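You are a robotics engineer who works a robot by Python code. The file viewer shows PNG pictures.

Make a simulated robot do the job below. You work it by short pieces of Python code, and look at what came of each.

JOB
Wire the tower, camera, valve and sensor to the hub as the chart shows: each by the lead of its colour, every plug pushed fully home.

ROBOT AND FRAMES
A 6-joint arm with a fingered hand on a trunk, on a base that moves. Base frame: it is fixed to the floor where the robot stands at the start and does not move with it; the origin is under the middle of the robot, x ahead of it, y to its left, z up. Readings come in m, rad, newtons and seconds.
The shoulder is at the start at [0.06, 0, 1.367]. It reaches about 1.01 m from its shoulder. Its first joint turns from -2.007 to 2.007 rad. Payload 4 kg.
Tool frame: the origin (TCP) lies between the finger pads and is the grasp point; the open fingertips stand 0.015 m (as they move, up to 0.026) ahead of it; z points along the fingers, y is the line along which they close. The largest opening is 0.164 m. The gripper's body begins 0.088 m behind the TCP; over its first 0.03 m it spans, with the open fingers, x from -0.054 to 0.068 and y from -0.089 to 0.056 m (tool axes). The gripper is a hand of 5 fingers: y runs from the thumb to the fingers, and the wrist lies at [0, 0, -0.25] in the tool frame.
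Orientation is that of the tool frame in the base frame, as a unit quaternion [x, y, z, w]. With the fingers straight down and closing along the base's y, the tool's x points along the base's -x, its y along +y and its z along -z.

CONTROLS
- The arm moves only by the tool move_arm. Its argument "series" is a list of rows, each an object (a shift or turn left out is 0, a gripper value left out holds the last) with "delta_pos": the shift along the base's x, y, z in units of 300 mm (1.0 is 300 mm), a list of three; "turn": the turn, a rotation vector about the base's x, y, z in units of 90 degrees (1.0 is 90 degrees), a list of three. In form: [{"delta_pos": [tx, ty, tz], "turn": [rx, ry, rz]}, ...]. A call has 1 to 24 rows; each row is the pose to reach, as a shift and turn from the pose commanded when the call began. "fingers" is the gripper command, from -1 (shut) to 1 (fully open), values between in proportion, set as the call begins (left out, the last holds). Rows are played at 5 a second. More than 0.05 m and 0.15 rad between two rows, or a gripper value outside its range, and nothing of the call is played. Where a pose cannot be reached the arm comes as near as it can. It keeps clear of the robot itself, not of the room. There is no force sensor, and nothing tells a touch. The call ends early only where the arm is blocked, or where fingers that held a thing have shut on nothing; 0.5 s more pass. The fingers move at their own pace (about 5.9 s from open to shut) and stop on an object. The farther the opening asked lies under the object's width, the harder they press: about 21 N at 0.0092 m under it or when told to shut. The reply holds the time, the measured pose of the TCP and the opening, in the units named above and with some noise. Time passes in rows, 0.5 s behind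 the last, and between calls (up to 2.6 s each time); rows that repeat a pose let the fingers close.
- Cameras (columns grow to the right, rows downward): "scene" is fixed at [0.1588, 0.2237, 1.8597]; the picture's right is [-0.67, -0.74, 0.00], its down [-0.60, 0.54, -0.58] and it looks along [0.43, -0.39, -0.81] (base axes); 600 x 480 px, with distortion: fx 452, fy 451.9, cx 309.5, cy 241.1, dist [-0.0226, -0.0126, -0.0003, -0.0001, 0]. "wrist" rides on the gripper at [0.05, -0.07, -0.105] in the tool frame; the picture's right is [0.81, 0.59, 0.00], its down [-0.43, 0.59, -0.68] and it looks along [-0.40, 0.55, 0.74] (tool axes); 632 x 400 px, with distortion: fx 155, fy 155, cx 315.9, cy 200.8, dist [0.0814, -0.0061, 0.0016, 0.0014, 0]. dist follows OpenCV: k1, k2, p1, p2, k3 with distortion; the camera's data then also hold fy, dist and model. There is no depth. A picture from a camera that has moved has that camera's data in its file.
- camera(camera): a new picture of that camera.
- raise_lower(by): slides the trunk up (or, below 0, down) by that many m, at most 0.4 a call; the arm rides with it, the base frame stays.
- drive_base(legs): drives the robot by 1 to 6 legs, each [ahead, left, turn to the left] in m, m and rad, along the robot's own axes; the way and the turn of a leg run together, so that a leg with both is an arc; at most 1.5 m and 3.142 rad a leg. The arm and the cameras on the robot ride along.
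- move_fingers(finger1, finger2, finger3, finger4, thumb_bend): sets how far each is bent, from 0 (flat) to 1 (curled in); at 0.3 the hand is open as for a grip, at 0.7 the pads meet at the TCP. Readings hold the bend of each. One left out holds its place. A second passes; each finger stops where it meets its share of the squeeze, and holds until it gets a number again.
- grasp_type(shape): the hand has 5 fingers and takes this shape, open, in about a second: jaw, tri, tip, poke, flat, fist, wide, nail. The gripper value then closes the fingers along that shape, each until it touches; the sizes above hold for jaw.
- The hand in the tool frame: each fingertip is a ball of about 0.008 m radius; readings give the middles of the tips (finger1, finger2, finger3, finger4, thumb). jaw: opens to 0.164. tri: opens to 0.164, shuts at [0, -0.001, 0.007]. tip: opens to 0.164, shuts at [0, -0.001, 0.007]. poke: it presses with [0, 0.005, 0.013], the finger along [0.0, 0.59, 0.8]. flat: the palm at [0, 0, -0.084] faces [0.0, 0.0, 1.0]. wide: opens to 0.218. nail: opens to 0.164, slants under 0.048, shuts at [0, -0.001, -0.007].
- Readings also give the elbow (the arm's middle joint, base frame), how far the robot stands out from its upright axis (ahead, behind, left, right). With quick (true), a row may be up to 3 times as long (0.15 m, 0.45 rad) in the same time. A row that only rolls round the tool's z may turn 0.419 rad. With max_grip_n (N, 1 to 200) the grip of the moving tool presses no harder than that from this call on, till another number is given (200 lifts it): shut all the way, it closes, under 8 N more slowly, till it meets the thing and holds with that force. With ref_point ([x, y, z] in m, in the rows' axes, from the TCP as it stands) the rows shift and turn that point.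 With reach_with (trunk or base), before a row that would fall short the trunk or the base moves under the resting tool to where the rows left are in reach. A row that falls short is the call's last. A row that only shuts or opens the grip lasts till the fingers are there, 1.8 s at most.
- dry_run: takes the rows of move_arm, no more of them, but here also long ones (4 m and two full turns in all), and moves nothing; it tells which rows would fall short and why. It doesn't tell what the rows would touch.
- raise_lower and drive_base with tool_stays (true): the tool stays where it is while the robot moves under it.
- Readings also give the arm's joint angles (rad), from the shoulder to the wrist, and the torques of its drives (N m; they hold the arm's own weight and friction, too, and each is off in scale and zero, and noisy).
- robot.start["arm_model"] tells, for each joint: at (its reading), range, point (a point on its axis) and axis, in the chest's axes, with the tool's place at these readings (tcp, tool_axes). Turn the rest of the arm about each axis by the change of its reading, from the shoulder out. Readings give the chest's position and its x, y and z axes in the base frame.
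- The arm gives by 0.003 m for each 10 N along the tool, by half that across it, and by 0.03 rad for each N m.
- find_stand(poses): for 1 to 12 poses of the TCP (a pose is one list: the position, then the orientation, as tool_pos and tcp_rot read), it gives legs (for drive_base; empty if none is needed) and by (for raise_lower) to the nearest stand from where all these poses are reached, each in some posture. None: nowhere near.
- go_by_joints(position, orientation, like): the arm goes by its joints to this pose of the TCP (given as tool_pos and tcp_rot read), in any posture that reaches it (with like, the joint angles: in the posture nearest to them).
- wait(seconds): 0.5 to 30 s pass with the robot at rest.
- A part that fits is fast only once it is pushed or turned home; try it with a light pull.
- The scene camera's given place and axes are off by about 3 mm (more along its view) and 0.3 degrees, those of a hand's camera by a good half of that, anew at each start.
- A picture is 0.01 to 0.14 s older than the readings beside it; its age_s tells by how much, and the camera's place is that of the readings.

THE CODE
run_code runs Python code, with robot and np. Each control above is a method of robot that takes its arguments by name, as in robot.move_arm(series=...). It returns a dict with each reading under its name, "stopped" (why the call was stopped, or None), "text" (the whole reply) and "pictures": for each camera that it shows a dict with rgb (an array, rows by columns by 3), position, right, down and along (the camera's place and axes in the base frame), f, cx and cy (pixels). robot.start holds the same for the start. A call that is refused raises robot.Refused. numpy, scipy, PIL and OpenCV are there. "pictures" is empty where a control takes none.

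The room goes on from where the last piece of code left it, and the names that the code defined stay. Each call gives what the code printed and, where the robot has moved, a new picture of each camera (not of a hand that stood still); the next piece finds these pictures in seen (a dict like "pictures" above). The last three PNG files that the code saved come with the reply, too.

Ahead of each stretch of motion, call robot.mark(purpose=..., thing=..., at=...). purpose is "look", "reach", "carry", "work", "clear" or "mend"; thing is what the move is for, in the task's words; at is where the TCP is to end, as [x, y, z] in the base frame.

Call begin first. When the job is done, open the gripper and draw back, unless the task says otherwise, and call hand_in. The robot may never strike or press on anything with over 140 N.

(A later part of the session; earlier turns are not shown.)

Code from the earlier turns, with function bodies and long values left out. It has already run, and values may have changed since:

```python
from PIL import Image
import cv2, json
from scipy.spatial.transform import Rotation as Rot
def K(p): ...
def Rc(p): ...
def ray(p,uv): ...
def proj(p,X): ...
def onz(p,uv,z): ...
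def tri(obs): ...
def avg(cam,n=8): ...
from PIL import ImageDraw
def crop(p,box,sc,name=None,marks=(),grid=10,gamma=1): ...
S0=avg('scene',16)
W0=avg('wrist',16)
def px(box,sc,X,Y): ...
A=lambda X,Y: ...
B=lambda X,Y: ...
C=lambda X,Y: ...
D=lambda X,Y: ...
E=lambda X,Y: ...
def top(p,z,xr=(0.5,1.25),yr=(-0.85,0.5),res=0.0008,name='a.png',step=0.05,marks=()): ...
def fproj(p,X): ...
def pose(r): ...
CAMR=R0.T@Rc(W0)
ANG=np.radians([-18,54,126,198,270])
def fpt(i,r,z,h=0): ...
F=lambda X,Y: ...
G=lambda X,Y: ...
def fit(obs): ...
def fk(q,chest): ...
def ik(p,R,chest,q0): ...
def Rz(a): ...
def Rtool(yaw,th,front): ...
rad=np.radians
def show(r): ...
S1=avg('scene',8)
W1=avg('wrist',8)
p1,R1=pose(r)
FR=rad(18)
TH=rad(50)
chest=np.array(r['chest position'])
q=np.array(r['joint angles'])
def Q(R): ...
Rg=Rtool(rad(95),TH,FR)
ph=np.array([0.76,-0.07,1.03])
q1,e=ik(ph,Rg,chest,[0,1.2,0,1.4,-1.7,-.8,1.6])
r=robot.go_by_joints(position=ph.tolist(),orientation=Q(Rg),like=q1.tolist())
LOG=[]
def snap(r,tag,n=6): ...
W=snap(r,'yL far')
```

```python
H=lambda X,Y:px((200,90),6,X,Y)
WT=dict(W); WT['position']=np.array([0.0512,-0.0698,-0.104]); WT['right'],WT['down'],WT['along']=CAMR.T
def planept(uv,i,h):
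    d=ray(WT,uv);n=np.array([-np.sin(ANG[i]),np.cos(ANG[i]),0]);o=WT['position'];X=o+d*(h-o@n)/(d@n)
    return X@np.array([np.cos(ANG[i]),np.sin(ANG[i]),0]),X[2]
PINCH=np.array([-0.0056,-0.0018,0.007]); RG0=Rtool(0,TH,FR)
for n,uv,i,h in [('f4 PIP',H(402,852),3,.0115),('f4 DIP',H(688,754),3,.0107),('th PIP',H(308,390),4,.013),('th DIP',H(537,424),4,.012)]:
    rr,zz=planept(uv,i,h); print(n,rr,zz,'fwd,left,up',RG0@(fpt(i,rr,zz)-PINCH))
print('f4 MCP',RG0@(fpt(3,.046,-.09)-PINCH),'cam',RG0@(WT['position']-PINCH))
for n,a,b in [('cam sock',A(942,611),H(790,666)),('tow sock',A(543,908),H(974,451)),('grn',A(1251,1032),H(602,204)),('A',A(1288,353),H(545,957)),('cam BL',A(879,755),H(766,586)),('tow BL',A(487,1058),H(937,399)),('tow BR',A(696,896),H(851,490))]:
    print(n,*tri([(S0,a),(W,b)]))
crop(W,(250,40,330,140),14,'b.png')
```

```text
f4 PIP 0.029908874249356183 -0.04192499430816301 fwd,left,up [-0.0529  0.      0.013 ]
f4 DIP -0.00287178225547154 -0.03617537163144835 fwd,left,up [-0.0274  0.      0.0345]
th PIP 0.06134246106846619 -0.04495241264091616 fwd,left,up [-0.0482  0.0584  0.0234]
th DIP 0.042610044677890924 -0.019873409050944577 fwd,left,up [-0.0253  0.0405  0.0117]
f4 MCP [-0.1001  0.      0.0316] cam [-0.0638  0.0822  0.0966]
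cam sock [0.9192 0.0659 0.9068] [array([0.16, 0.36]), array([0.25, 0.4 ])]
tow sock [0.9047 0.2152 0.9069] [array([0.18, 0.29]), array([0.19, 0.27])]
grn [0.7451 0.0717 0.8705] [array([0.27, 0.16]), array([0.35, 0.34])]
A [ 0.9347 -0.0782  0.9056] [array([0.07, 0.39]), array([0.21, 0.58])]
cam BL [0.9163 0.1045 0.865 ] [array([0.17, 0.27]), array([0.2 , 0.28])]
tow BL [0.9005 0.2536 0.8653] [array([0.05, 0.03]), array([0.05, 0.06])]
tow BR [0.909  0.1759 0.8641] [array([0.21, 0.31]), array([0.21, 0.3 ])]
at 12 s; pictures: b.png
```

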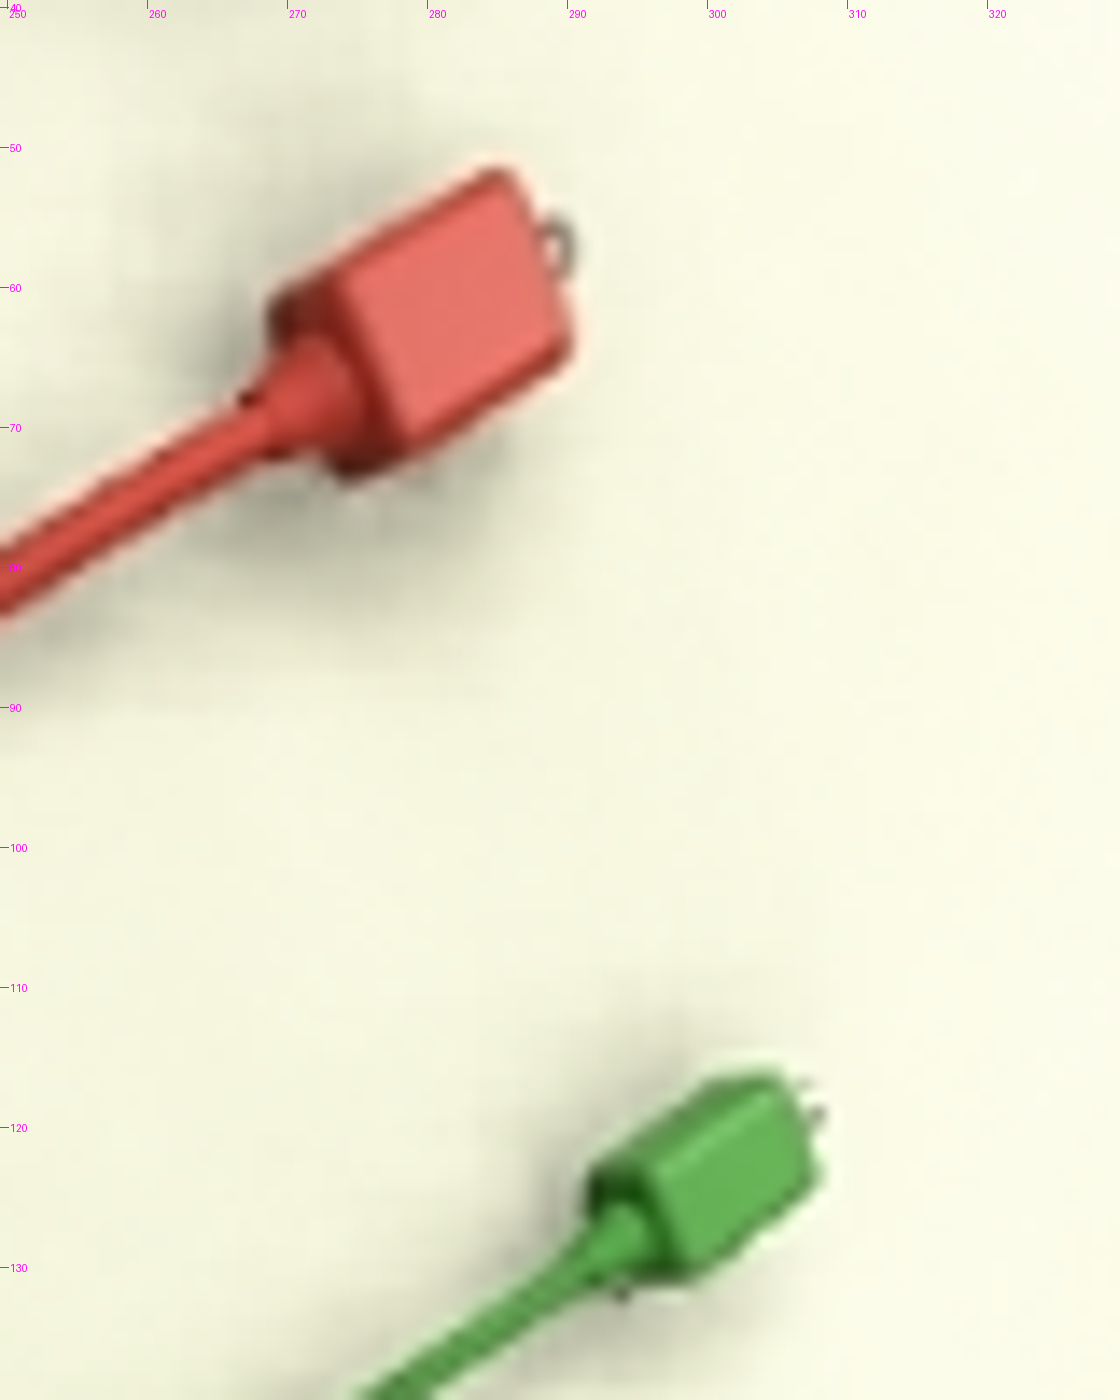

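```python
from scipy.interpolate import CubicSpline, PchipInterpolator
CMD={'p':ph.copy(),'R':Rg.copy()}
def pinch_cmd(): return CMD['p']+CMD['R']@PINCH
def rows_from(poses):
    return [{'delta_pos':((p-CMD['p'])/0.3).tolist(),'turn':(Rot.from_matrix(R@CMD['R'].T).as_rotvec()/(np.pi/2)).tolist()} for p,R in poses]
def path(pts,R1=None,n=None,v=0.035,w=0.11,rspan=(0,1),ref=None):
    # pts: way points of the pinch point
    ref=PINCH if ref is None else ref
    R0_=CMD['R']; R1=R0_ if R1 is None else R1
    P=np.array([CMD['p']+R0_@ref]+[np.array(p,float) for p in pts]); d=np.r_[0,np.cumsum(np.linalg.norm(np.diff(P,axis=0),axis=1)+1e-6)]
    sp=PchipInterpolator(d/d[-1],P); rv=Rot.from_matrix(R1@R0_.T).as_rotvec()
    if n is None: n=int(np.clip(np.ceil(max(d[-1]/v,np.linalg.norm(rv)/w/(rspan[1]-rspan[0]))),2,24))
    t=np.arange(1,n+1)/n; s=0.5*t+0.5*(3*t*t-2*t**3)
    out=[]
    for si in s:
        R=Rot.from_rotvec(rv*np.clip((si-rspan[0])/(rspan[1]-rspan[0]),0,1)).as_matrix()@R0_
        out.append((sp(si)-R@ref,R))
    return out
HIST=[]
def play(poses,**kw):
    r=robot.move_arm(series=rows_from(poses),**kw)
    CMD['p'],CMD['R']=poses[-1][0].copy(),poses[-1][1].copy()
    p,R=pose(r); r['cmd']=(CMD['p'].copy(),CMD['R'].copy())
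    HIST.append({k:v for k,v in r.items() if k!='pictures'})
    print('t',r['time'],'stopped',r['stopped'],'err mm',((p-CMD['p'])*1000).round(1),'rot err',Rot.from_matrix(R@CMD['R'].T).as_rotvec().round(4),'tq',r['joint torques'])
    return r
def fwd(yaw): return np.array([np.cos(yaw),np.sin(yaw),0.])
UP=np.array([0,0,1.])
yl=onz(S0,A(1330,809),0.870); print(yl)
tgt=yl-0.022*fwd(rad(95))+0.03*UP
pp=tgt-Rg@PINCH
print([fproj(WT,Rg.T@(yl+k*fwd(rad(95))-pp)) for k in(-.015,0,.025)])
r=play(path([tgt],v=0.025)); W=snap(r,'yL near'); crop(W,(270,140,360,220),16,'b.png')
```

```text
[0.7974 0.0071 0.87  ]
[array([293.2185, 178.9321]), array([302.4375, 170.6   ]), array([316.3619, 157.9436])]
t 13.8 stopped None err mm [-0.1  0.9 -0.3] rot err [-0.0003  0.0018  0.0016] tq [0.37, -26.39, 0.32, -5.01, 0.61, -0.81, 0.02]
yL near 1 cam in tool [ 0.0518 -0.0705 -0.1052] [ 0.003  -0.0014  0.0003]
at 14 s; pictures: scene, wrist, b.png
```

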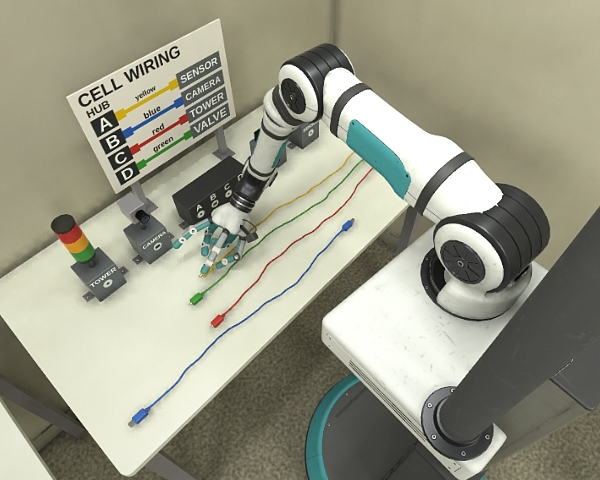

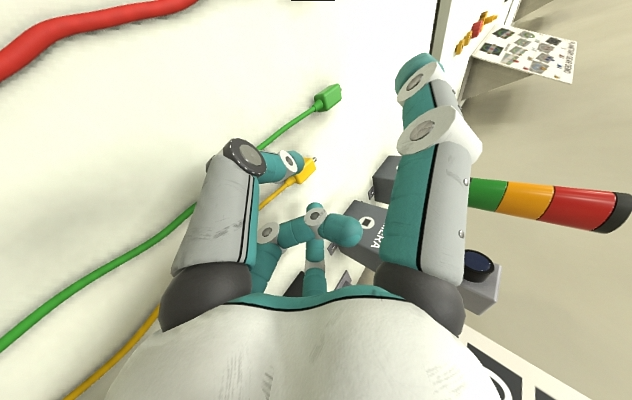

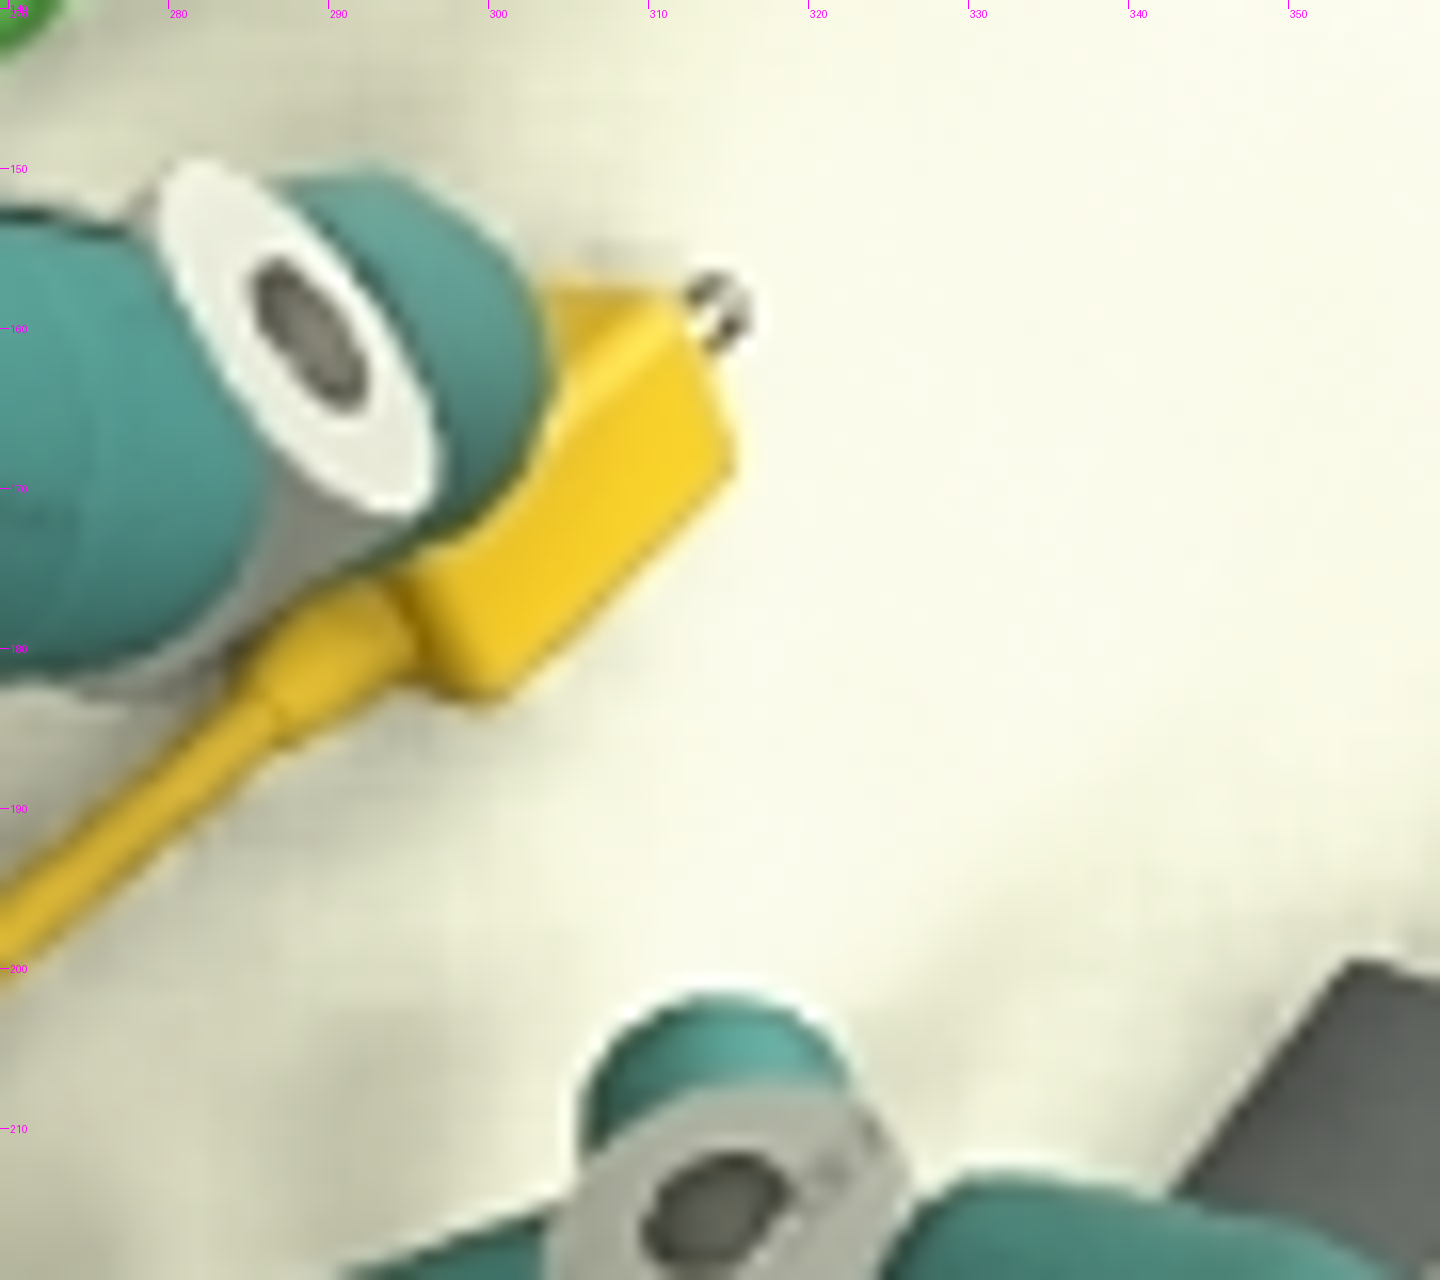

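```python
from scipy.ndimage import gaussian_filter, binary_dilation, binary_erosion
DIM=dict(L=.028,W=.019,H=.013,c=.002,Ls=.012,r1=.0045,r2=.003,Lp=.010,rp=.0027,usb=False,pw=.012,ph=.0045)
def parts(D):
    L,w,h,c=D['L'],D['W']/2,D['H']/2,D['c'];s=2**-.5
    body=[((1,0,0),0),((-1,0,0),L),((0,1,0),w),((0,-1,0),w),((0,0,1),h),((0,0,-1),h)]+[((0,a*s,b*s),(w+h-c)*s) for a in(1,-1) for b in(1,-1)]
    ph=np.arange(16)*np.pi/8; k=(D['r1']-D['r2'])/D['Ls']
    cone=[((1,0,0),-L),((-1,0,0),L+D['Ls'])]+[((-k,np.cos(a),np.sin(a)),D['r1']+k*L) for a in ph]
    if D['usb']: pin=[((1,0,0),D['Lp']),((-1,0,0),0),((0,1,0),D['pw']/2),((0,-1,0),D['pw']/2),((0,0,1),D['ph']/2),((0,0,-1),D['ph']/2)]
    else: pin=[((1,0,0),D['Lp']),((-1,0,0),0)]+[((0,np.cos(a),np.sin(a)),D['rp']) for a in ph]
    return [(np.array([n for n,_ in P],np.float32),np.array([d for _,d in P],np.float32)) for P in(body,cone,pin)]
def cast(o,d,PP):
    best=np.full(len(d),np.inf,np.float32);lab=np.zeros(len(d),int);off=1
    for N,dd in PP:
        den=d@N.T; den[np.abs(den)<1e-9]=1e-9; t=(dd-N@o)/den
        tin=np.where(den<0,t,-np.inf);k=tin.argmax(1);t0=tin.max(1);t1=np.where(den>0,t,np.inf).min(1)
        hit=(t0<t1)&(t0<best);best[hit]=t0[hit];lab[hit]=off+k[hit];off+=len(N)
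    return lab
def basis_tab(D):
    n=1+10+18+(6 if D['usb'] else 18);T=np.zeros((n,20),np.float32);ph=np.arange(16)*np.pi/8
    T[0,0]=1;T[1:11,1:11]=np.eye(10);T[11:29,11]=1;T[13:29,12]=np.cos(ph);T[13:29,13]=np.sin(ph)
    if D['usb']: T[29:,14:20]=np.eye(6)
    else:
        T[29:,14]=1;T[31:,15]=np.cos(ph);T[31:,16]=np.sin(ph);T[31:,17]=np.cos(3*ph);T[31:,18]=np.sin(3*ph)
    return T
def Rypr(y,p=0,r=0): return Rot.from_euler('ZYX',[y,-p,r]).as_matrix()   # pitch>0: pin up
def ypr(R): e=Rot.from_matrix(R).as_euler('ZYX'); return np.array([e[0],-e[1],e[2]])
def wire(D):
    L,w,h,c=D['L'],D['W']/2,D['H']/2,D['c']
    o=[(w,h-c),(w-c,h),(-w+c,h),(-w,h-c),(-w,-h+c),(-w+c,-h),(w-c,-h),(w,-h+c)];E=[]
    for i in range(8):
        a,b=o[i],o[(i+1)%8];E+=[((0,*a),(0,*b)),((-L,*a),(-L,*b)),((0,*a),(-L,*a))]
    cs=[(np.cos(a),np.sin(a)) for a in np.arange(13)*np.pi/6]
    rings=[(-L,D['r1']),(-L-D['Ls'],D['r2'])]+([] if D['usb'] else [(D['Lp'],D['rp'])])
    for x,r_ in rings:
        E+=[((x,r_*cs[i][0],r_*cs[i][1]),(x,r_*cs[i+1][0],r_*cs[i+1][1])) for i in range(12)]
    if D['usb']:
        o=[(D['pw']/2*a,D['ph']/2*b) for a,b in((1,1),(-1,1),(-1,-1),(1,-1))]
        for i in range(4): E+=[((D['Lp'],*o[i]),(D['Lp'],*o[(i+1)%4])),((0,*o[i]),(D['Lp'],*o[i]))]
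    return np.array(E)
def overlay(p,segs,name=None,half=32,sc=14,ctr=None,gamma=1):
    uv=fproj(p,segs); c=uv.reshape(-1,2).mean(0).round() if ctr is None else np.round(ctr)
    box=(c[0]-half,c[1]-half,c[0]+half,c[1]+half); im=crop(p,box,sc,gamma=gamma); d=ImageDraw.Draw(im)
    for a,b in (uv-np.array(box[:2])+.5)*sc: d.line([*a,*b],fill=(255,0,255))
    if name: im.save(name)
    return im
def hcat(ims,name):
    o=Image.new('RGB',(sum(i.width for i in ims),max(i.height for i in ims)));x=0
    for i in ims: o.paste(i,(x,0));x+=i.width
    o.save(name)
YCC=np.array([[.299,.587,.114],[-.169,-.331,.5],[.5,-.419,-.081]])
rng=np.random.default_rng(0)
class View:
    def __init__(s,p,X,R,D,occ=None,ss=4,grow=3,nopin=False,sig=.45):
        s.p=p;s.ss=ss;s.sig=sig
        uv=fproj(p,X+wire(D).reshape(-1,3)@R.T);x0,y0=np.maximum((uv.min(0)-grow-3).astype(int),0);x1,y1=np.minimum((uv.max(0)+grow+4).astype(int),p['rgb'].shape[1::-1]);s.box=(x0,y0,x1,y1)
        s.w,s.h=x1-x0,y1-y0
        U,V=np.meshgrid(x0-.5+(np.arange(s.w*ss)+.5)/ss,y0-.5+(np.arange(s.h*ss)+.5)/ss)
        s.d=ray(p,np.stack([U,V],-1).reshape(-1,2)+rng.uniform(-.5,.5,(U.size,2))/ss).astype(np.float32)
        s.img=p['rgb'][y0:y1,x0:x1]@YCC.T
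        lab=s.lab(X,R,D)[ss//2::ss,ss//2::ss]
        m=binary_dilation((lab>0)&((lab<29)|(not nopin)),iterations=grow)
        if nopin: m&=~binary_dilation(lab>=29,iterations=2)
        U,V=np.meshgrid(np.arange(x0,x1),np.arange(y0,y1))
        e=fproj(p,X+R@[-D['L']-D['Ls']-.002,0,0]); rr=max(np.linalg.norm(fproj(p,X+R@[-D['L']-D['Ls']-.002,0,0]+.0055*np.array(p[k]))-e) for k in('right','down'))+1
        m&=np.hypot(U-e[0],V-e[1])>rr
        if occ is not None: m&=~occ[y0:y1,x0:x1]
        s.m=m;u=(U[m]-U[m].mean())/s.w*2;v=(V[m]-V[m].mean())/s.h*2;s.bg=np.stack([u*0+1,u,v,u*u,u*v,v*v],1)
        s.wt=np.ones(m.sum())
    def lab(s,X,R,D):
        return cast((R.T@(s.p['position']-X)).astype(np.float32),s.d@R.astype(np.float32),parts(D)).reshape(s.h*s.ss,s.w*s.ss)
    def res(s,X,R,D):
        Bm=basis_tab(D)[s.lab(X,R,D)].reshape(s.h,s.ss,s.w,s.ss,-1).mean((1,3));out=[]
        for sg,ch in((s.sig,[0]),(1.0,[1,2])):
            b=gaussian_filter(Bm,(sg,sg,0))[s.m].astype(float)
            A_=np.c_[b[:,:1]*s.bg,b[:,1:12].sum(1),b[:,1:]]*s.wt[:,None];y=s.img[s.m][:,ch]*s.wt[:,None]
            lam=np.r_[np.full(7,1e-4),np.full(13,.3),1e-3,np.full(5,1e-3 if D['usb'] else .1)]
            co=np.linalg.solve(A_.T@A_+np.diag(lam),A_.T@y);out.append(A_@co-y)
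        s.last=np.concatenate(out,1);return s.last.ravel()
    def reweight(s):
        e=np.linalg.norm(s.last,axis=1)/s.wt; s.wt=1/np.sqrt(1+(e/25)**2)
def gn(f,x0,h,it=8,post=None):
    x=np.array(x0,float);h=np.array(h,float)
    for k in range(it):
        r0=f(x)
        if post and k>=2: post(); r0=f(x)
        J=np.stack([(f(x+h*e)-f(x-h*e))/2 for e in np.eye(len(x))],1);Hs=J.T@J
        dx=-np.linalg.solve(Hs+1e-6*np.eye(len(x))*np.trace(Hs)/len(x),J.T@r0)
        cs=[(np.sum(f(x+a*dx*h)**2),a) for a in(0,.5,1,2)];a=min(cs)[1]
        x=x+a*dx*h
        if (a==0 or np.abs(dx).max()<.05) and k>=3: break
    r0=f(x);sd=np.sqrt(np.diag(np.linalg.pinv(Hs))*np.mean(r0**2))*h
    return x,np.sqrt(np.mean(r0**2)),sd
import time;t0=time.time()
Xg=np.array([0.7451,0.0717,0.8705])+.014*fwd(rad(95));Rp=Rypr(rad(95))
keys=['L','W','H','c','r1','r2']
x=np.r_[Xg,rad(95),0,0,0,[DIM[k] for k in keys]]
for rep in range(2):
    DD=lambda x:{**DIM,**dict(zip(keys,x[7:]))}
    Vs=[View(LOG[0],x[:3]+x[4:7],Rypr(x[3]),DD(x)),View(LOG[1],x[:3],Rypr(x[3]),DD(x))]
    f=lambda x:np.r_[Vs[0].res(x[:3]+x[4:7],Rypr(x[3]),DD(x)),Vs[1].res(x[:3],Rypr(x[3]),DD(x)),x[4:7]*3e4]
    x,e,sd=gn(f,x,[2e-4]*3+[.01]+[2e-4]*9);print(x,e,sd,time.time()-t0)
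hcat([overlay(LOG[0],x[:3]+x[4:7]+wire(DD(x))@Rypr(x[3]).T,half=20,sc=22),overlay(LOG[1],x[:3]+wire(DD(x))@Rypr(x[3]).T,half=24,sc=18)],'a.png')
```

```text
[ 0.744   0.0847  0.8692  1.6698 -0.0004  0.0003  0.      0.0269  0.0152  0.0151  0.002   0.0033  0.0057] 5.200993087122591 [0.     0.0001 0.     0.0007 0.     0.0001 0.0001 0.     0.     0.     0.     0.0001 0.0001] 6.038928747177124
[ 0.744   0.0847  0.8693  1.6669 -0.0004  0.0001  0.0001  0.0271  0.0151  0.015   0.0019  0.0034  0.0052] 5.63167249358401 [0.     0.0001 0.     0.0008 0.     0.0001 0.0001 0.     0.     0.     0.     0.0001 0.0001] 9.892027139663696
at 14 s; pictures: a.png
```

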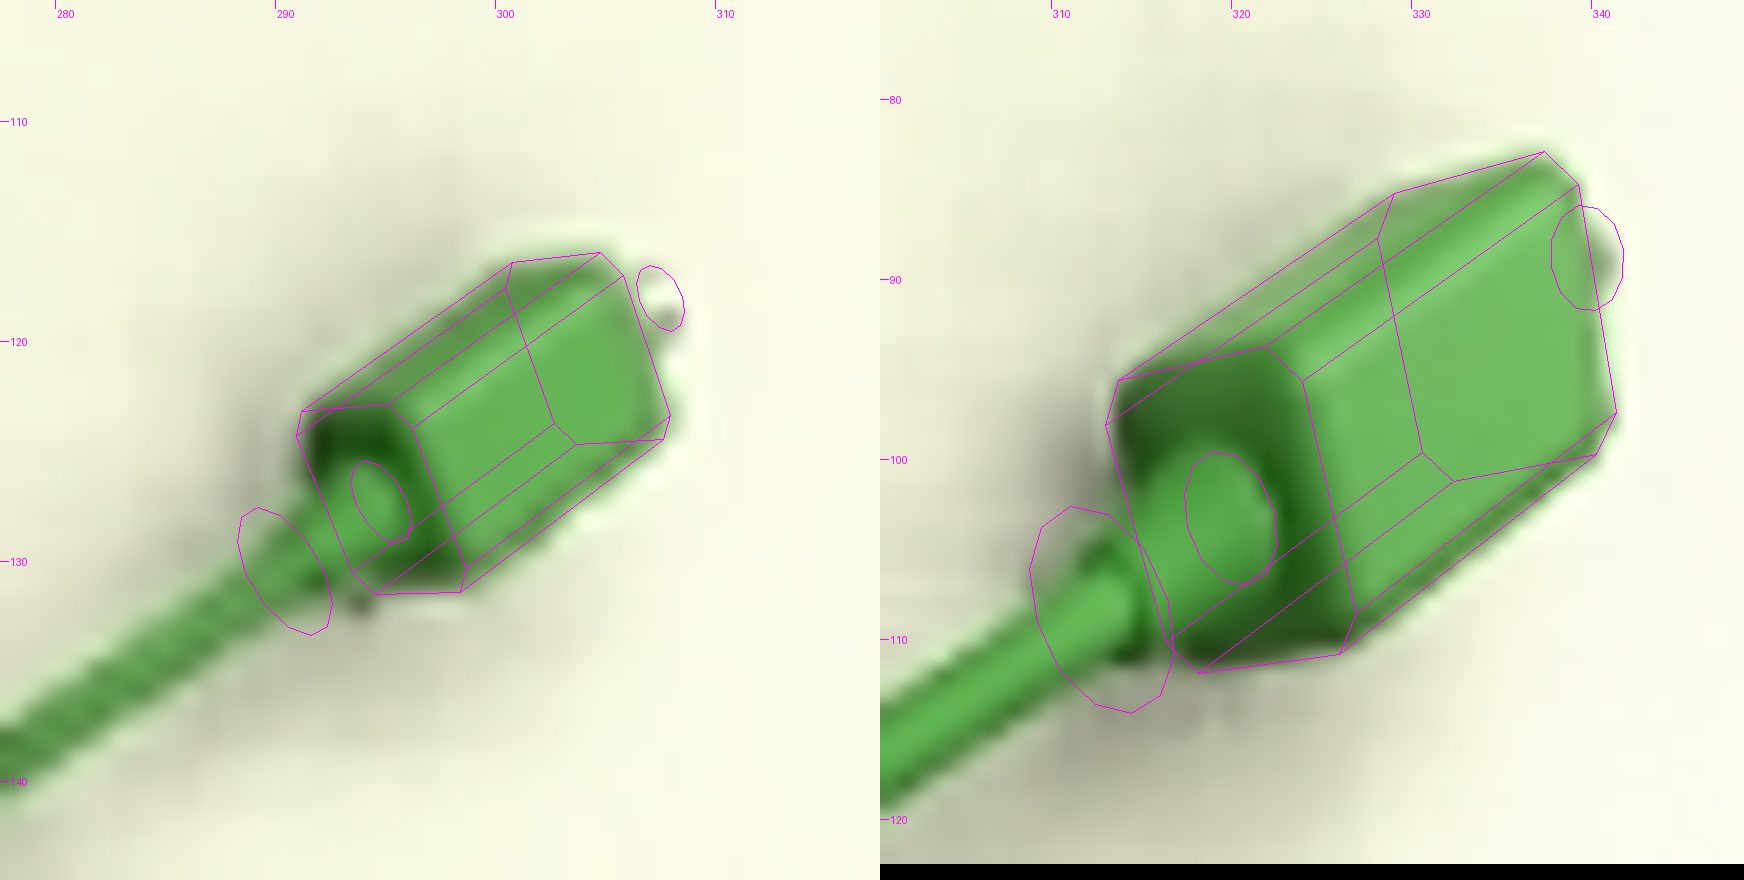

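```python
DIM.update(L=.027,W=.015,H=.015,c=.0019,r1=.0041,r2=.0031,Ls=.011,Lp=.0095,rp=.00275)
def polymask(polys):
    m=np.zeros((400,632),np.uint8)
    for P in polys: cv2.fillPoly(m,[np.round(np.array(P)).astype(np.int32)],1)
    return m>0
OCC_OPEN=polymask([[(200,130),(282,147),(294,148),(302,153),(305.5,161),(304,170),(299,175),(292,178),(283,184),(260,186),(260,300),(200,300)],[(255,220),(302,213),(305,205),(314,199.5),(323,205),(328,211),(350,213),(365,230),(365,300),(255,300)]])
def fitflat(p,X,yaw,D,occ=None,z=None,reps=2):
    z=X[2] if z is None else z; x=np.array([X[0],X[1],yaw])
    for rep in range(reps):
        V=View(p,np.r_[x[:2],z],Rypr(x[2]),D,occ)
        x,e,sd=gn(lambda x:V.res(np.r_[x[:2],z],Rypr(x[2]),D),x,[3e-4,3e-4,.015],post=V.reweight)
    return np.r_[x[:2],z],x[2],e
ZP=0.8693
X,yw,e=fitflat(LOG[1],yl+.0135*fwd(rad(95)),rad(95),DIM,OCC_OPEN,ZP);print(X,np.degrees(yw),e)
Xs,yws,e=fitflat(S0,yl+.0135*fwd(rad(95)),rad(95),DIM,None,ZP);print(Xs,np.degrees(yws),e)
Xs2,yws2,e=fitflat(S0,x[:3],rad(95),DIM,None,ZP);print(Xs2,np.degrees(yws2),e,np.degrees(x[3]))
hcat([overlay(LOG[1],X+wire(DIM)@Rypr(yw).T,half=24,sc=18),overlay(S0,Xs+wire(DIM)@Rypr(yws).T,half=14,sc=30)],'a.png')
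print(RG0@(np.array(r['fingertips'])-PINCH).T)
w=LOG[1];print('cam via cmd',CMD['R'].T@(w['position']-CMD['p']),Rot.from_matrix(CMD['R'].T@Rc(w)@CAMR.T).as_rotvec())
w=LOG[0];print('cam via cmd',Rg.T@(w['position']-ph),Rot.from_matrix(Rg.T@Rc(w)@CAMR.T).as_rotvec())
```

```text
[0.7945 0.0205 0.8693] 95.72880901710242 4.32736433784037
[0.7961 0.0205 0.8693] 95.52985681723237 4.336885374392121
[0.7451 0.0855 0.8693] 95.43872724513116 4.81629077600683 95.50672296560909
[[ 0.05    0.051  -0.0022 -0.0241 -0.0018]
 [ 0.0538 -0.0533 -0.0275 -0.0002  0.0262]
 [ 0.0613  0.0604 -0.0034  0.0557 -0.0019]]
cam via cmd [ 0.0521 -0.0702 -0.1045] [ 0.0053 -0.0007  0.0007]
cam via cmd [ 0.0508 -0.0699 -0.104 ] [0.0056 0.0001 0.0003]
at 14 s; pictures: a.png
```

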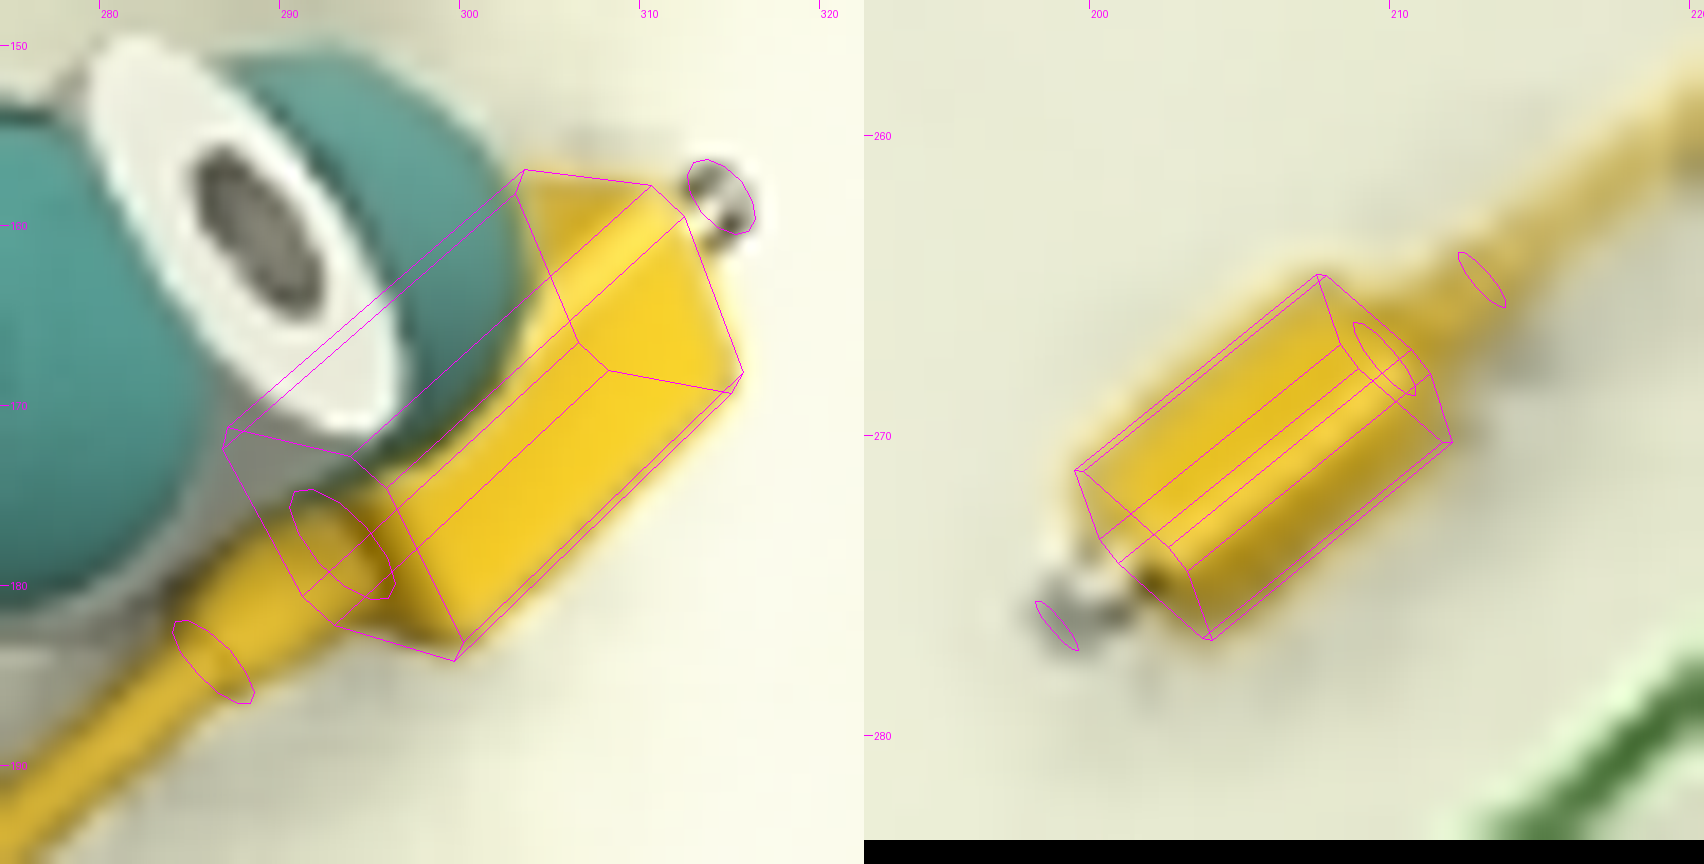

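```python
def ball(p,c,r_=.008):
    d=c-p['position'];d/=np.linalg.norm(d);a=np.cross(d,[.3,.2,1]);a/=np.linalg.norm(a);b=np.cross(d,a);t=np.linspace(0,2*np.pi,25)
    P=c+r_*(np.outer(np.cos(t),a)+np.outer(np.sin(t),b));return np.stack([P[:-1],P[1:]],1)
CAMR2=Rot.from_rotvec([.002,0,0]).as_matrix()@CAMR
def toolcam(w,pos=(0.0512,-0.0701,-0.1042)):
    t=dict(w);t['position']=np.array(pos);t['right'],t['down'],t['along']=CAMR2.T;return t
ims=[]
for w,i,rr,zz in[(W0,2,.09,.007),(W0,0,.09,.007),(W0,4,.09,.007),(W1,2,.0285,.007),(W1,4,.028,.007),(LOG[0],3,-.0213,-.0473)]:
    t=toolcam(w);ims.append(overlay(t,ball(t,fpt(i,rr,zz)),half=22,sc=14))
hcat(ims[:3],'a.png');hcat(ims[3:],'b.png')
```

```text
at 14 s; pictures: a.png, b.png
```

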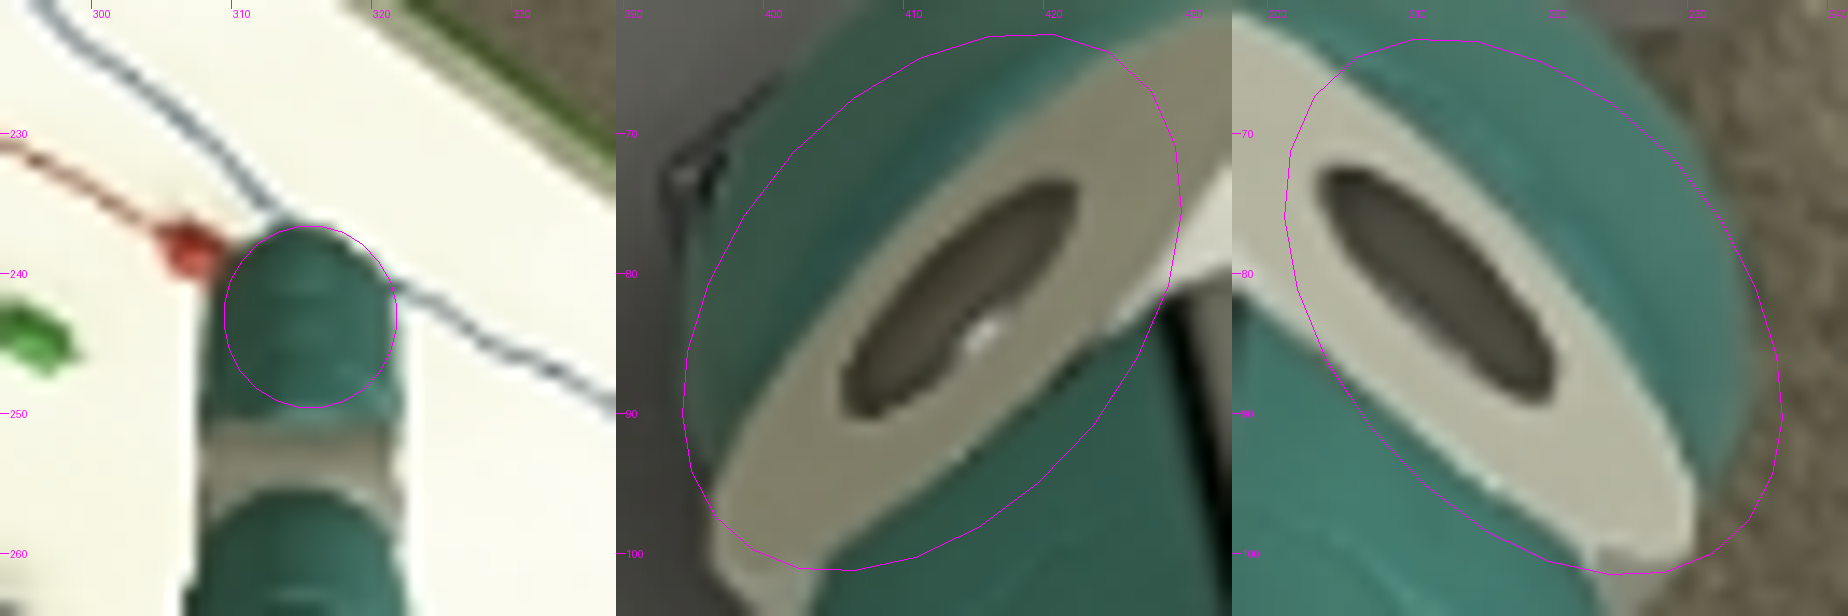

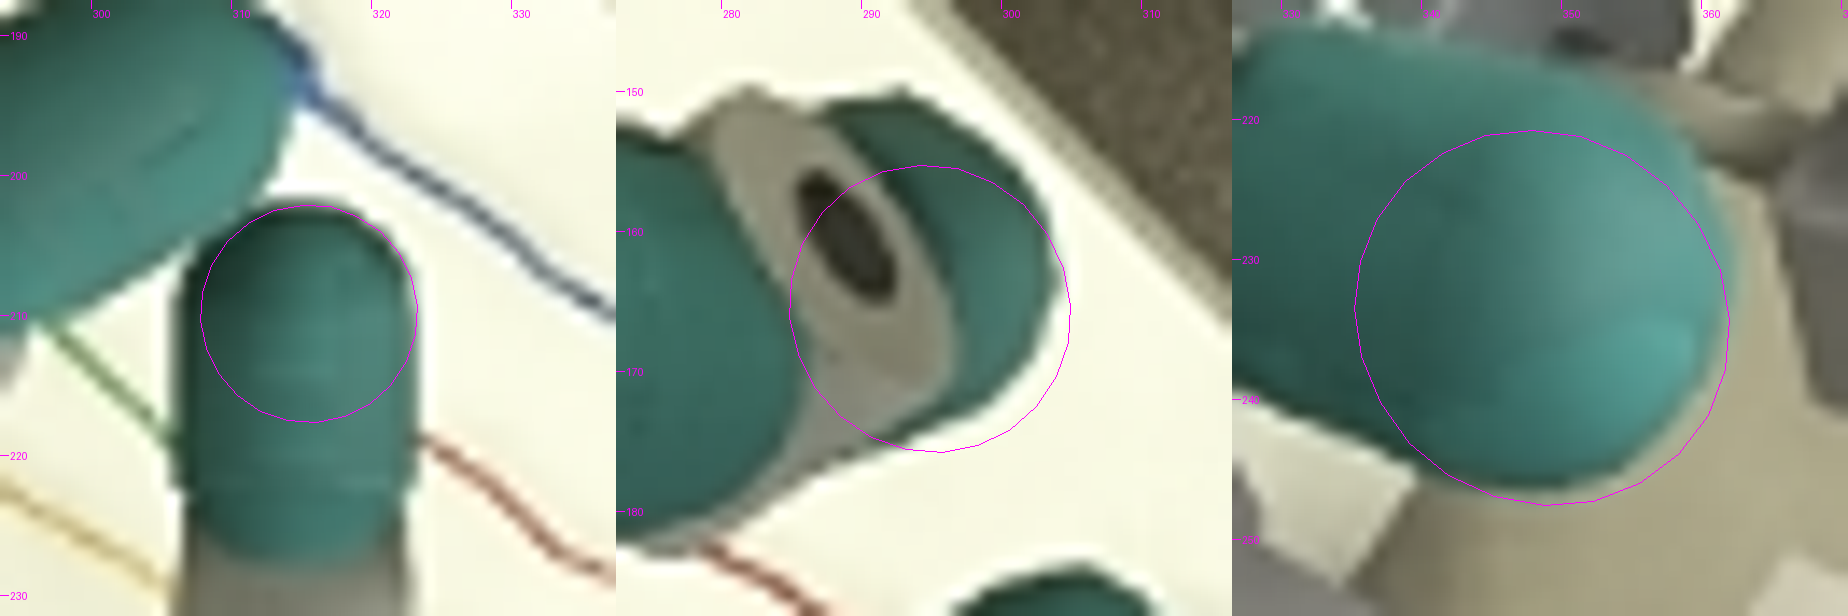

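```python
def left(yaw): return np.array([-np.sin(yaw),np.cos(yaw),0.])
def tips(r): 
    t=(RG0@(np.array(r['fingertips'])-PINCH).T).T*1000; print('f3',t[2].round(1),'thumb',t[4].round(1),'f4',t[3].round(1),r['bend'],r['stopped'])
ZG=0.8716
g=X-0.0185*fwd(yw)-0.001*left(yw); g[2]=ZG
robot.mark(purpose='reach',thing='left plug of the yellow lead',at=(g-Rtool(yw,TH,FR)@PINCH).tolist())
r=robot.move_fingers(finger3=0.625,thumb_bend=0.625); tips(r)
r=play(path([g+0.012*UP-0.004*fwd(yw),g],Rtool(yw,TH,FR),n=6)); tips(r)
Wa=snap(r,'yL down')
Xa,ywa,e=fitflat(Wa,X,yw,DIM,OCC_OPEN,ZP); print(Xa,np.degrees(ywa),e)
overlay(Wa,X+wire(DIM)@Rypr(yw).T,'a.png',half=32,sc=16)
```

```text
f3 [ -1.2 -22.9  -1.2] thumb [-0.8 23.4 -1.1] f4 [-24.1  -0.2  55.7] [0.3, 0.3, 0.62, 1.0, 0.62] None
t 16.3 stopped None err mm [-0.3 -0.3  1. ] rot err [-0.0016  0.0045 -0.0037] tq [-0.18, -26.04, 0.0, -5.29, 0.51, -0.75, 0.02]
f3 [ -1.2 -22.9  -1.2] thumb [-0.8 23.4 -1.1] f4 [-24.1  -0.2  55.7] [0.3, 0.3, 0.62, 1.0, 0.62] None
yL down 2 cam in tool [ 0.0502 -0.0708 -0.103 ] [ 0.0051 -0.0018 -0.0009]
[0.7932 0.0196 0.8693] 95.49465642636282 6.0574721090343555
at 16 s; pictures: scene, wrist, a.png
```

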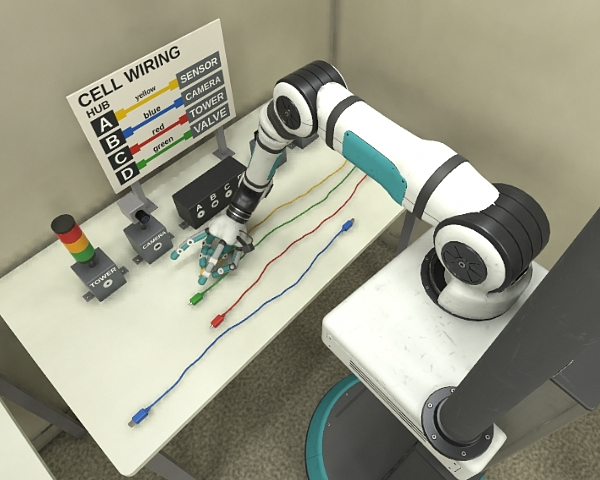

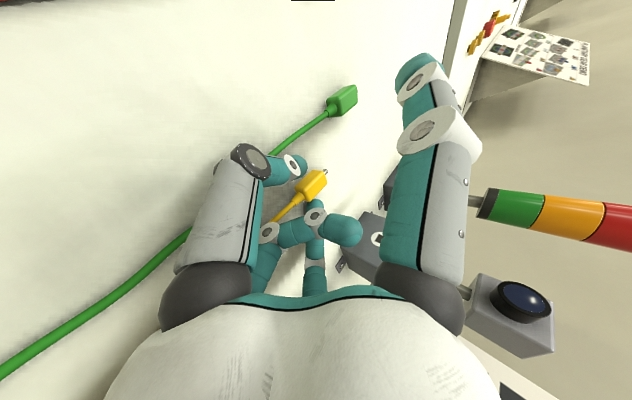

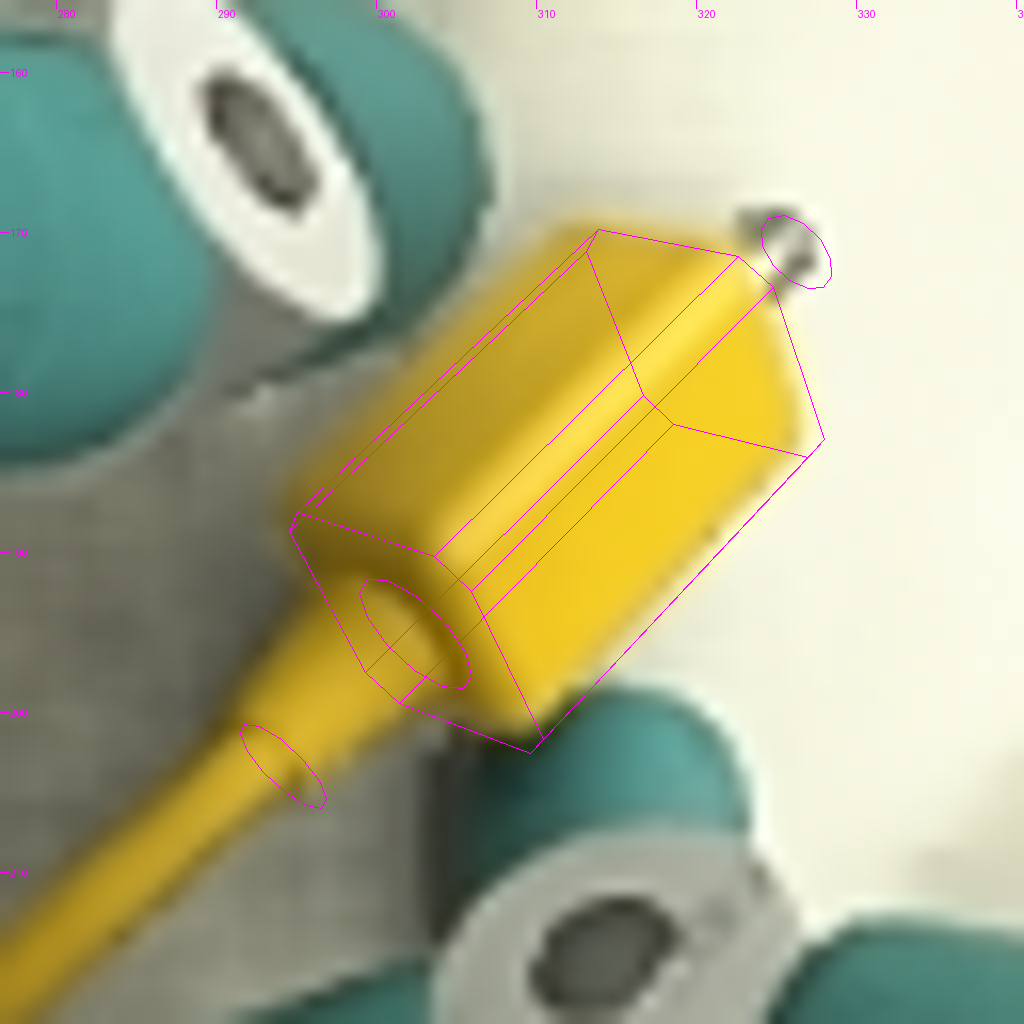

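```python
CPOS=np.array([0.0512,-0.0701,-0.1042])+0.001*CAMR2[:,0]+0.0008*CAMR2[:,1]
def gcam(w):   # camera in the grip frame (fwd,left,up from PINCH)
    t=dict(w);t['position']=RG0@(CPOS-PINCH);t['right'],t['down'],t['along']=(RG0@CAMR2).T;return t
def fit6(p,x0,D,occ=None,sd=(9,9,9,9,9,9),prior=None,reps=2,nopin=False,k=15):
    x=np.array(x0,float);prior=x.copy() if prior is None else np.array(prior)
    for rep in range(reps):
        V=View(p,x[:3],Rypr(*x[3:]),D,occ,nopin=nopin,ss=3)
        x,e,s_=gn(lambda x:np.r_[V.res(x[:3],Rypr(*x[3:]),D),k*(x-prior)/np.array(sd)],x,[2.5e-4]*3+[.015]*3,post=V.reweight)
    tip=x[:3]+Rypr(*x[3:])@[D['Lp'],0,0]
    print('plug mm',(x[:3]*1000).round(2),'ypr deg',np.degrees(x[3:]).round(1),'tip',(tip*1000).round(2),'rms',round(e,1))
    return x
OCC_F=polymask([[(200,130),(290,147),(303,153),(308,161),(308.5,168),(304,176),(299,180),(290,183),(283,186),(260,188),(260,300),(200,300)],[(255,220),(302,213),(304,205),(311,199),(316,197.5),(323,201),(328,211),(350,213),(365,230),(365,300),(255,300)]])
xa=fit6(gcam(Wa),[.018,0,-.002,0,0,0],DIM,OCC_F)
r=robot.move_fingers(finger3=0.7,thumb_bend=0.7); tips(r); print(r['time'],r['gripper_width'])
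Wb=snap(r,'yL gripped'); overlay(gcam(Wb),xa[:3]+wire(DIM)@Rypr(*xa[3:]).T,'a.png',half=32,sc=16)
```

```text
plug mm [16.94  1.39  0.34] ypr deg [-0.8 -1.2  0.1] tip [26.43  1.25  0.14] rms 5.7
f3 [  4.2 -21.6  -2.9] thumb [1.  3.3 4. ] f4 [-24.1  -0.2  55.7] [0.3, 0.3, 0.61, 1.0, 0.7] None
17.5 0.0738
yL gripped 3 cam in tool [ 0.0504 -0.0694 -0.1035] [ 0.0025  0.0005 -0.0002]
at 18 s; pictures: scene, wrist, a.png
```

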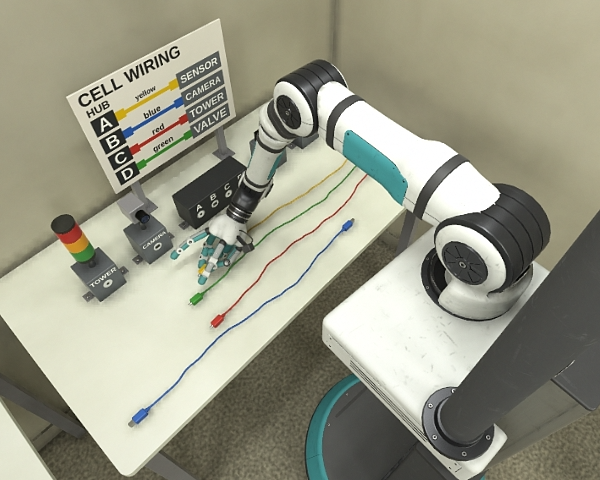

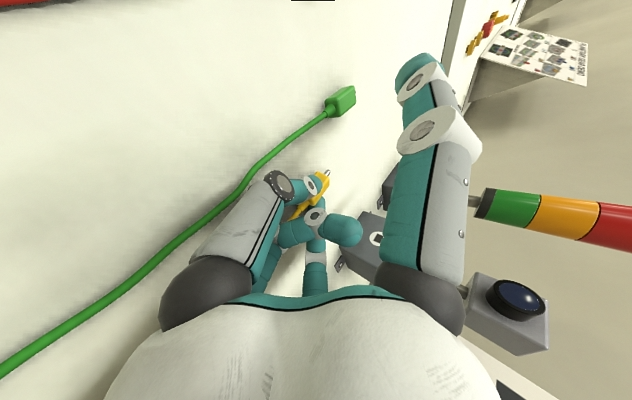

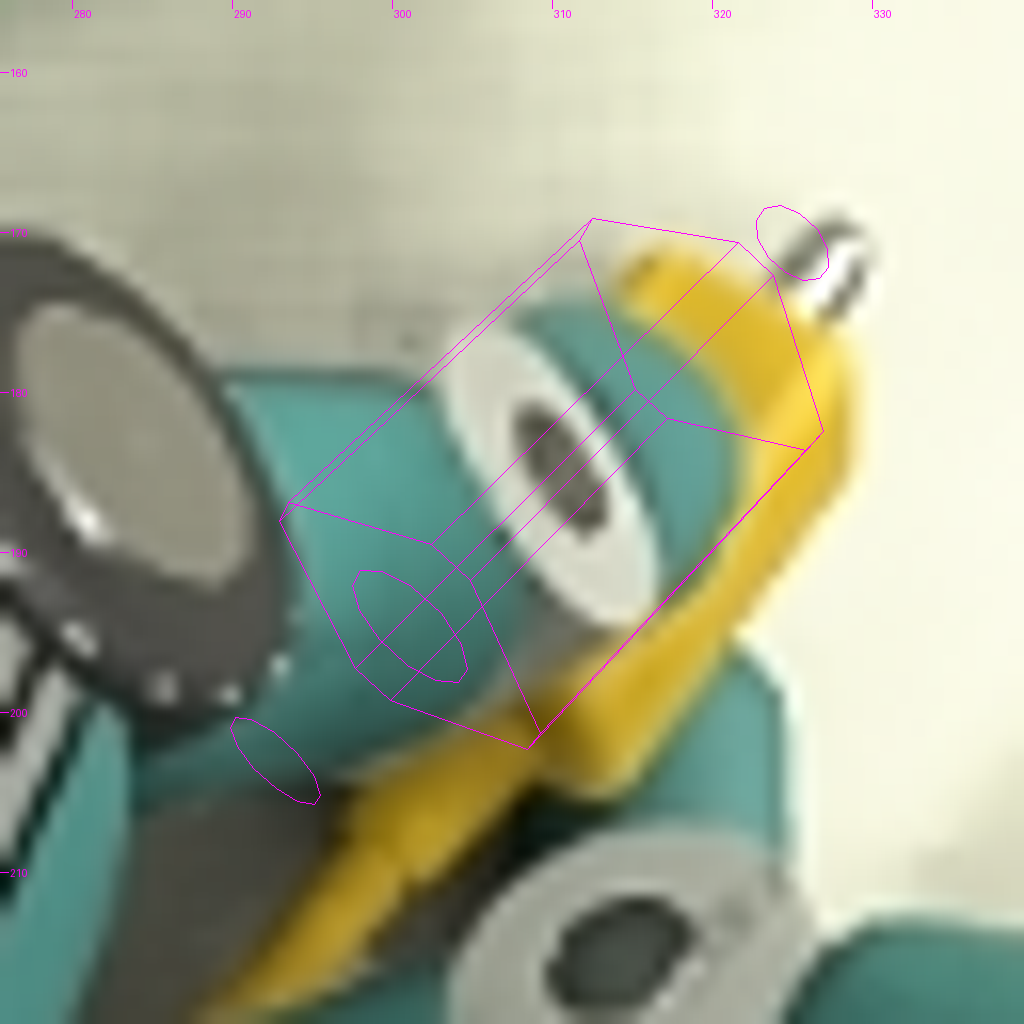

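```python
def colmask(w,col):
    hsv=cv2.cvtColor(np.clip(w['rgb'],0,255).astype(np.uint8),cv2.COLOR_RGB2HSV_FULL).astype(float);h=hsv[...,0]*360/256;s=hsv[...,1]/255
    lo,hi,sm={'y':(35,62,.45),'g':(90,135,.35),'r':(-15,15,.4),'b':(205,235,.4),'t':(150,190,.25)}[col]
    return ((h-lo)%360<hi-lo)&(s>sm)
OCC_G=polymask([[(200,150),(300,174),(311,173),(315,175),(320,179),(323,185),(322,191),(317,196),(312,198),(305,202.5),(298,206),(283,210),(283,300),(200,300)],[(255,225),(302,213),(310,208),(318,206),(328,211),(350,213),(365,230),(365,300),(255,300)],[(321,195),(326,198),(326,212),(314,208),(317,202)]])
xb=fit6(gcam(Wb),[.019,-.006,0,rad(8),0,rad(15)],DIM,OCC_G,sd=(.01,.003,.01,1,1,1),reps=3)
Sb=avg('scene',6)
def toworld(x,r):
    p,R=r if isinstance(r,tuple) else pose(r); M=R@RG0.T; return p+R@PINCH+M@x[:3], M@Rypr(*x[3:])
Xw,Rw=toworld(xb,r)
hcat([overlay(gcam(Wb),xb[:3]+wire(DIM)@Rypr(*xb[3:]).T,half=28,sc=16),overlay(Sb,Xw+wire(DIM)@Rw.T,half=28,sc=16)],'a.png')
show(r)
```

```text
plug mm [22.09 -4.58 -1.72] ypr deg [10.2 -0.3 23.5] tip [31.44 -2.89 -1.77] rms 5.8
stopped None
time 17.5
tool_pos [0.7967, 0.0005, 0.8827]
tcp_rot [0.498, 0.758, 0.328, -0.265]
gripper_width 0.0738
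bend [0.3, 0.3, 0.61, 1.0, 0.7]
fingertips [[0.0862, -0.0285, 0.0059], [0.0531, 0.0733, 0.0072], [-0.0118, 0.0189, 0.0121], [0.0202, 0.0068, -0.0473], [-0.0011, -0.0038, 0.0052]]
joint angles [-0.017, 1.374, 0.0, 1.347, -1.967, -0.972, 1.772]
joint torques [-0.26, -25.26, 0.4, -4.82, 0.54, -0.27, 0.05]
robot x, y, heading [0.2012, -0.2007, -0.001]
chest position [0.2023, -0.1986, 1.3655]
at 18 s; pictures: a.png
```

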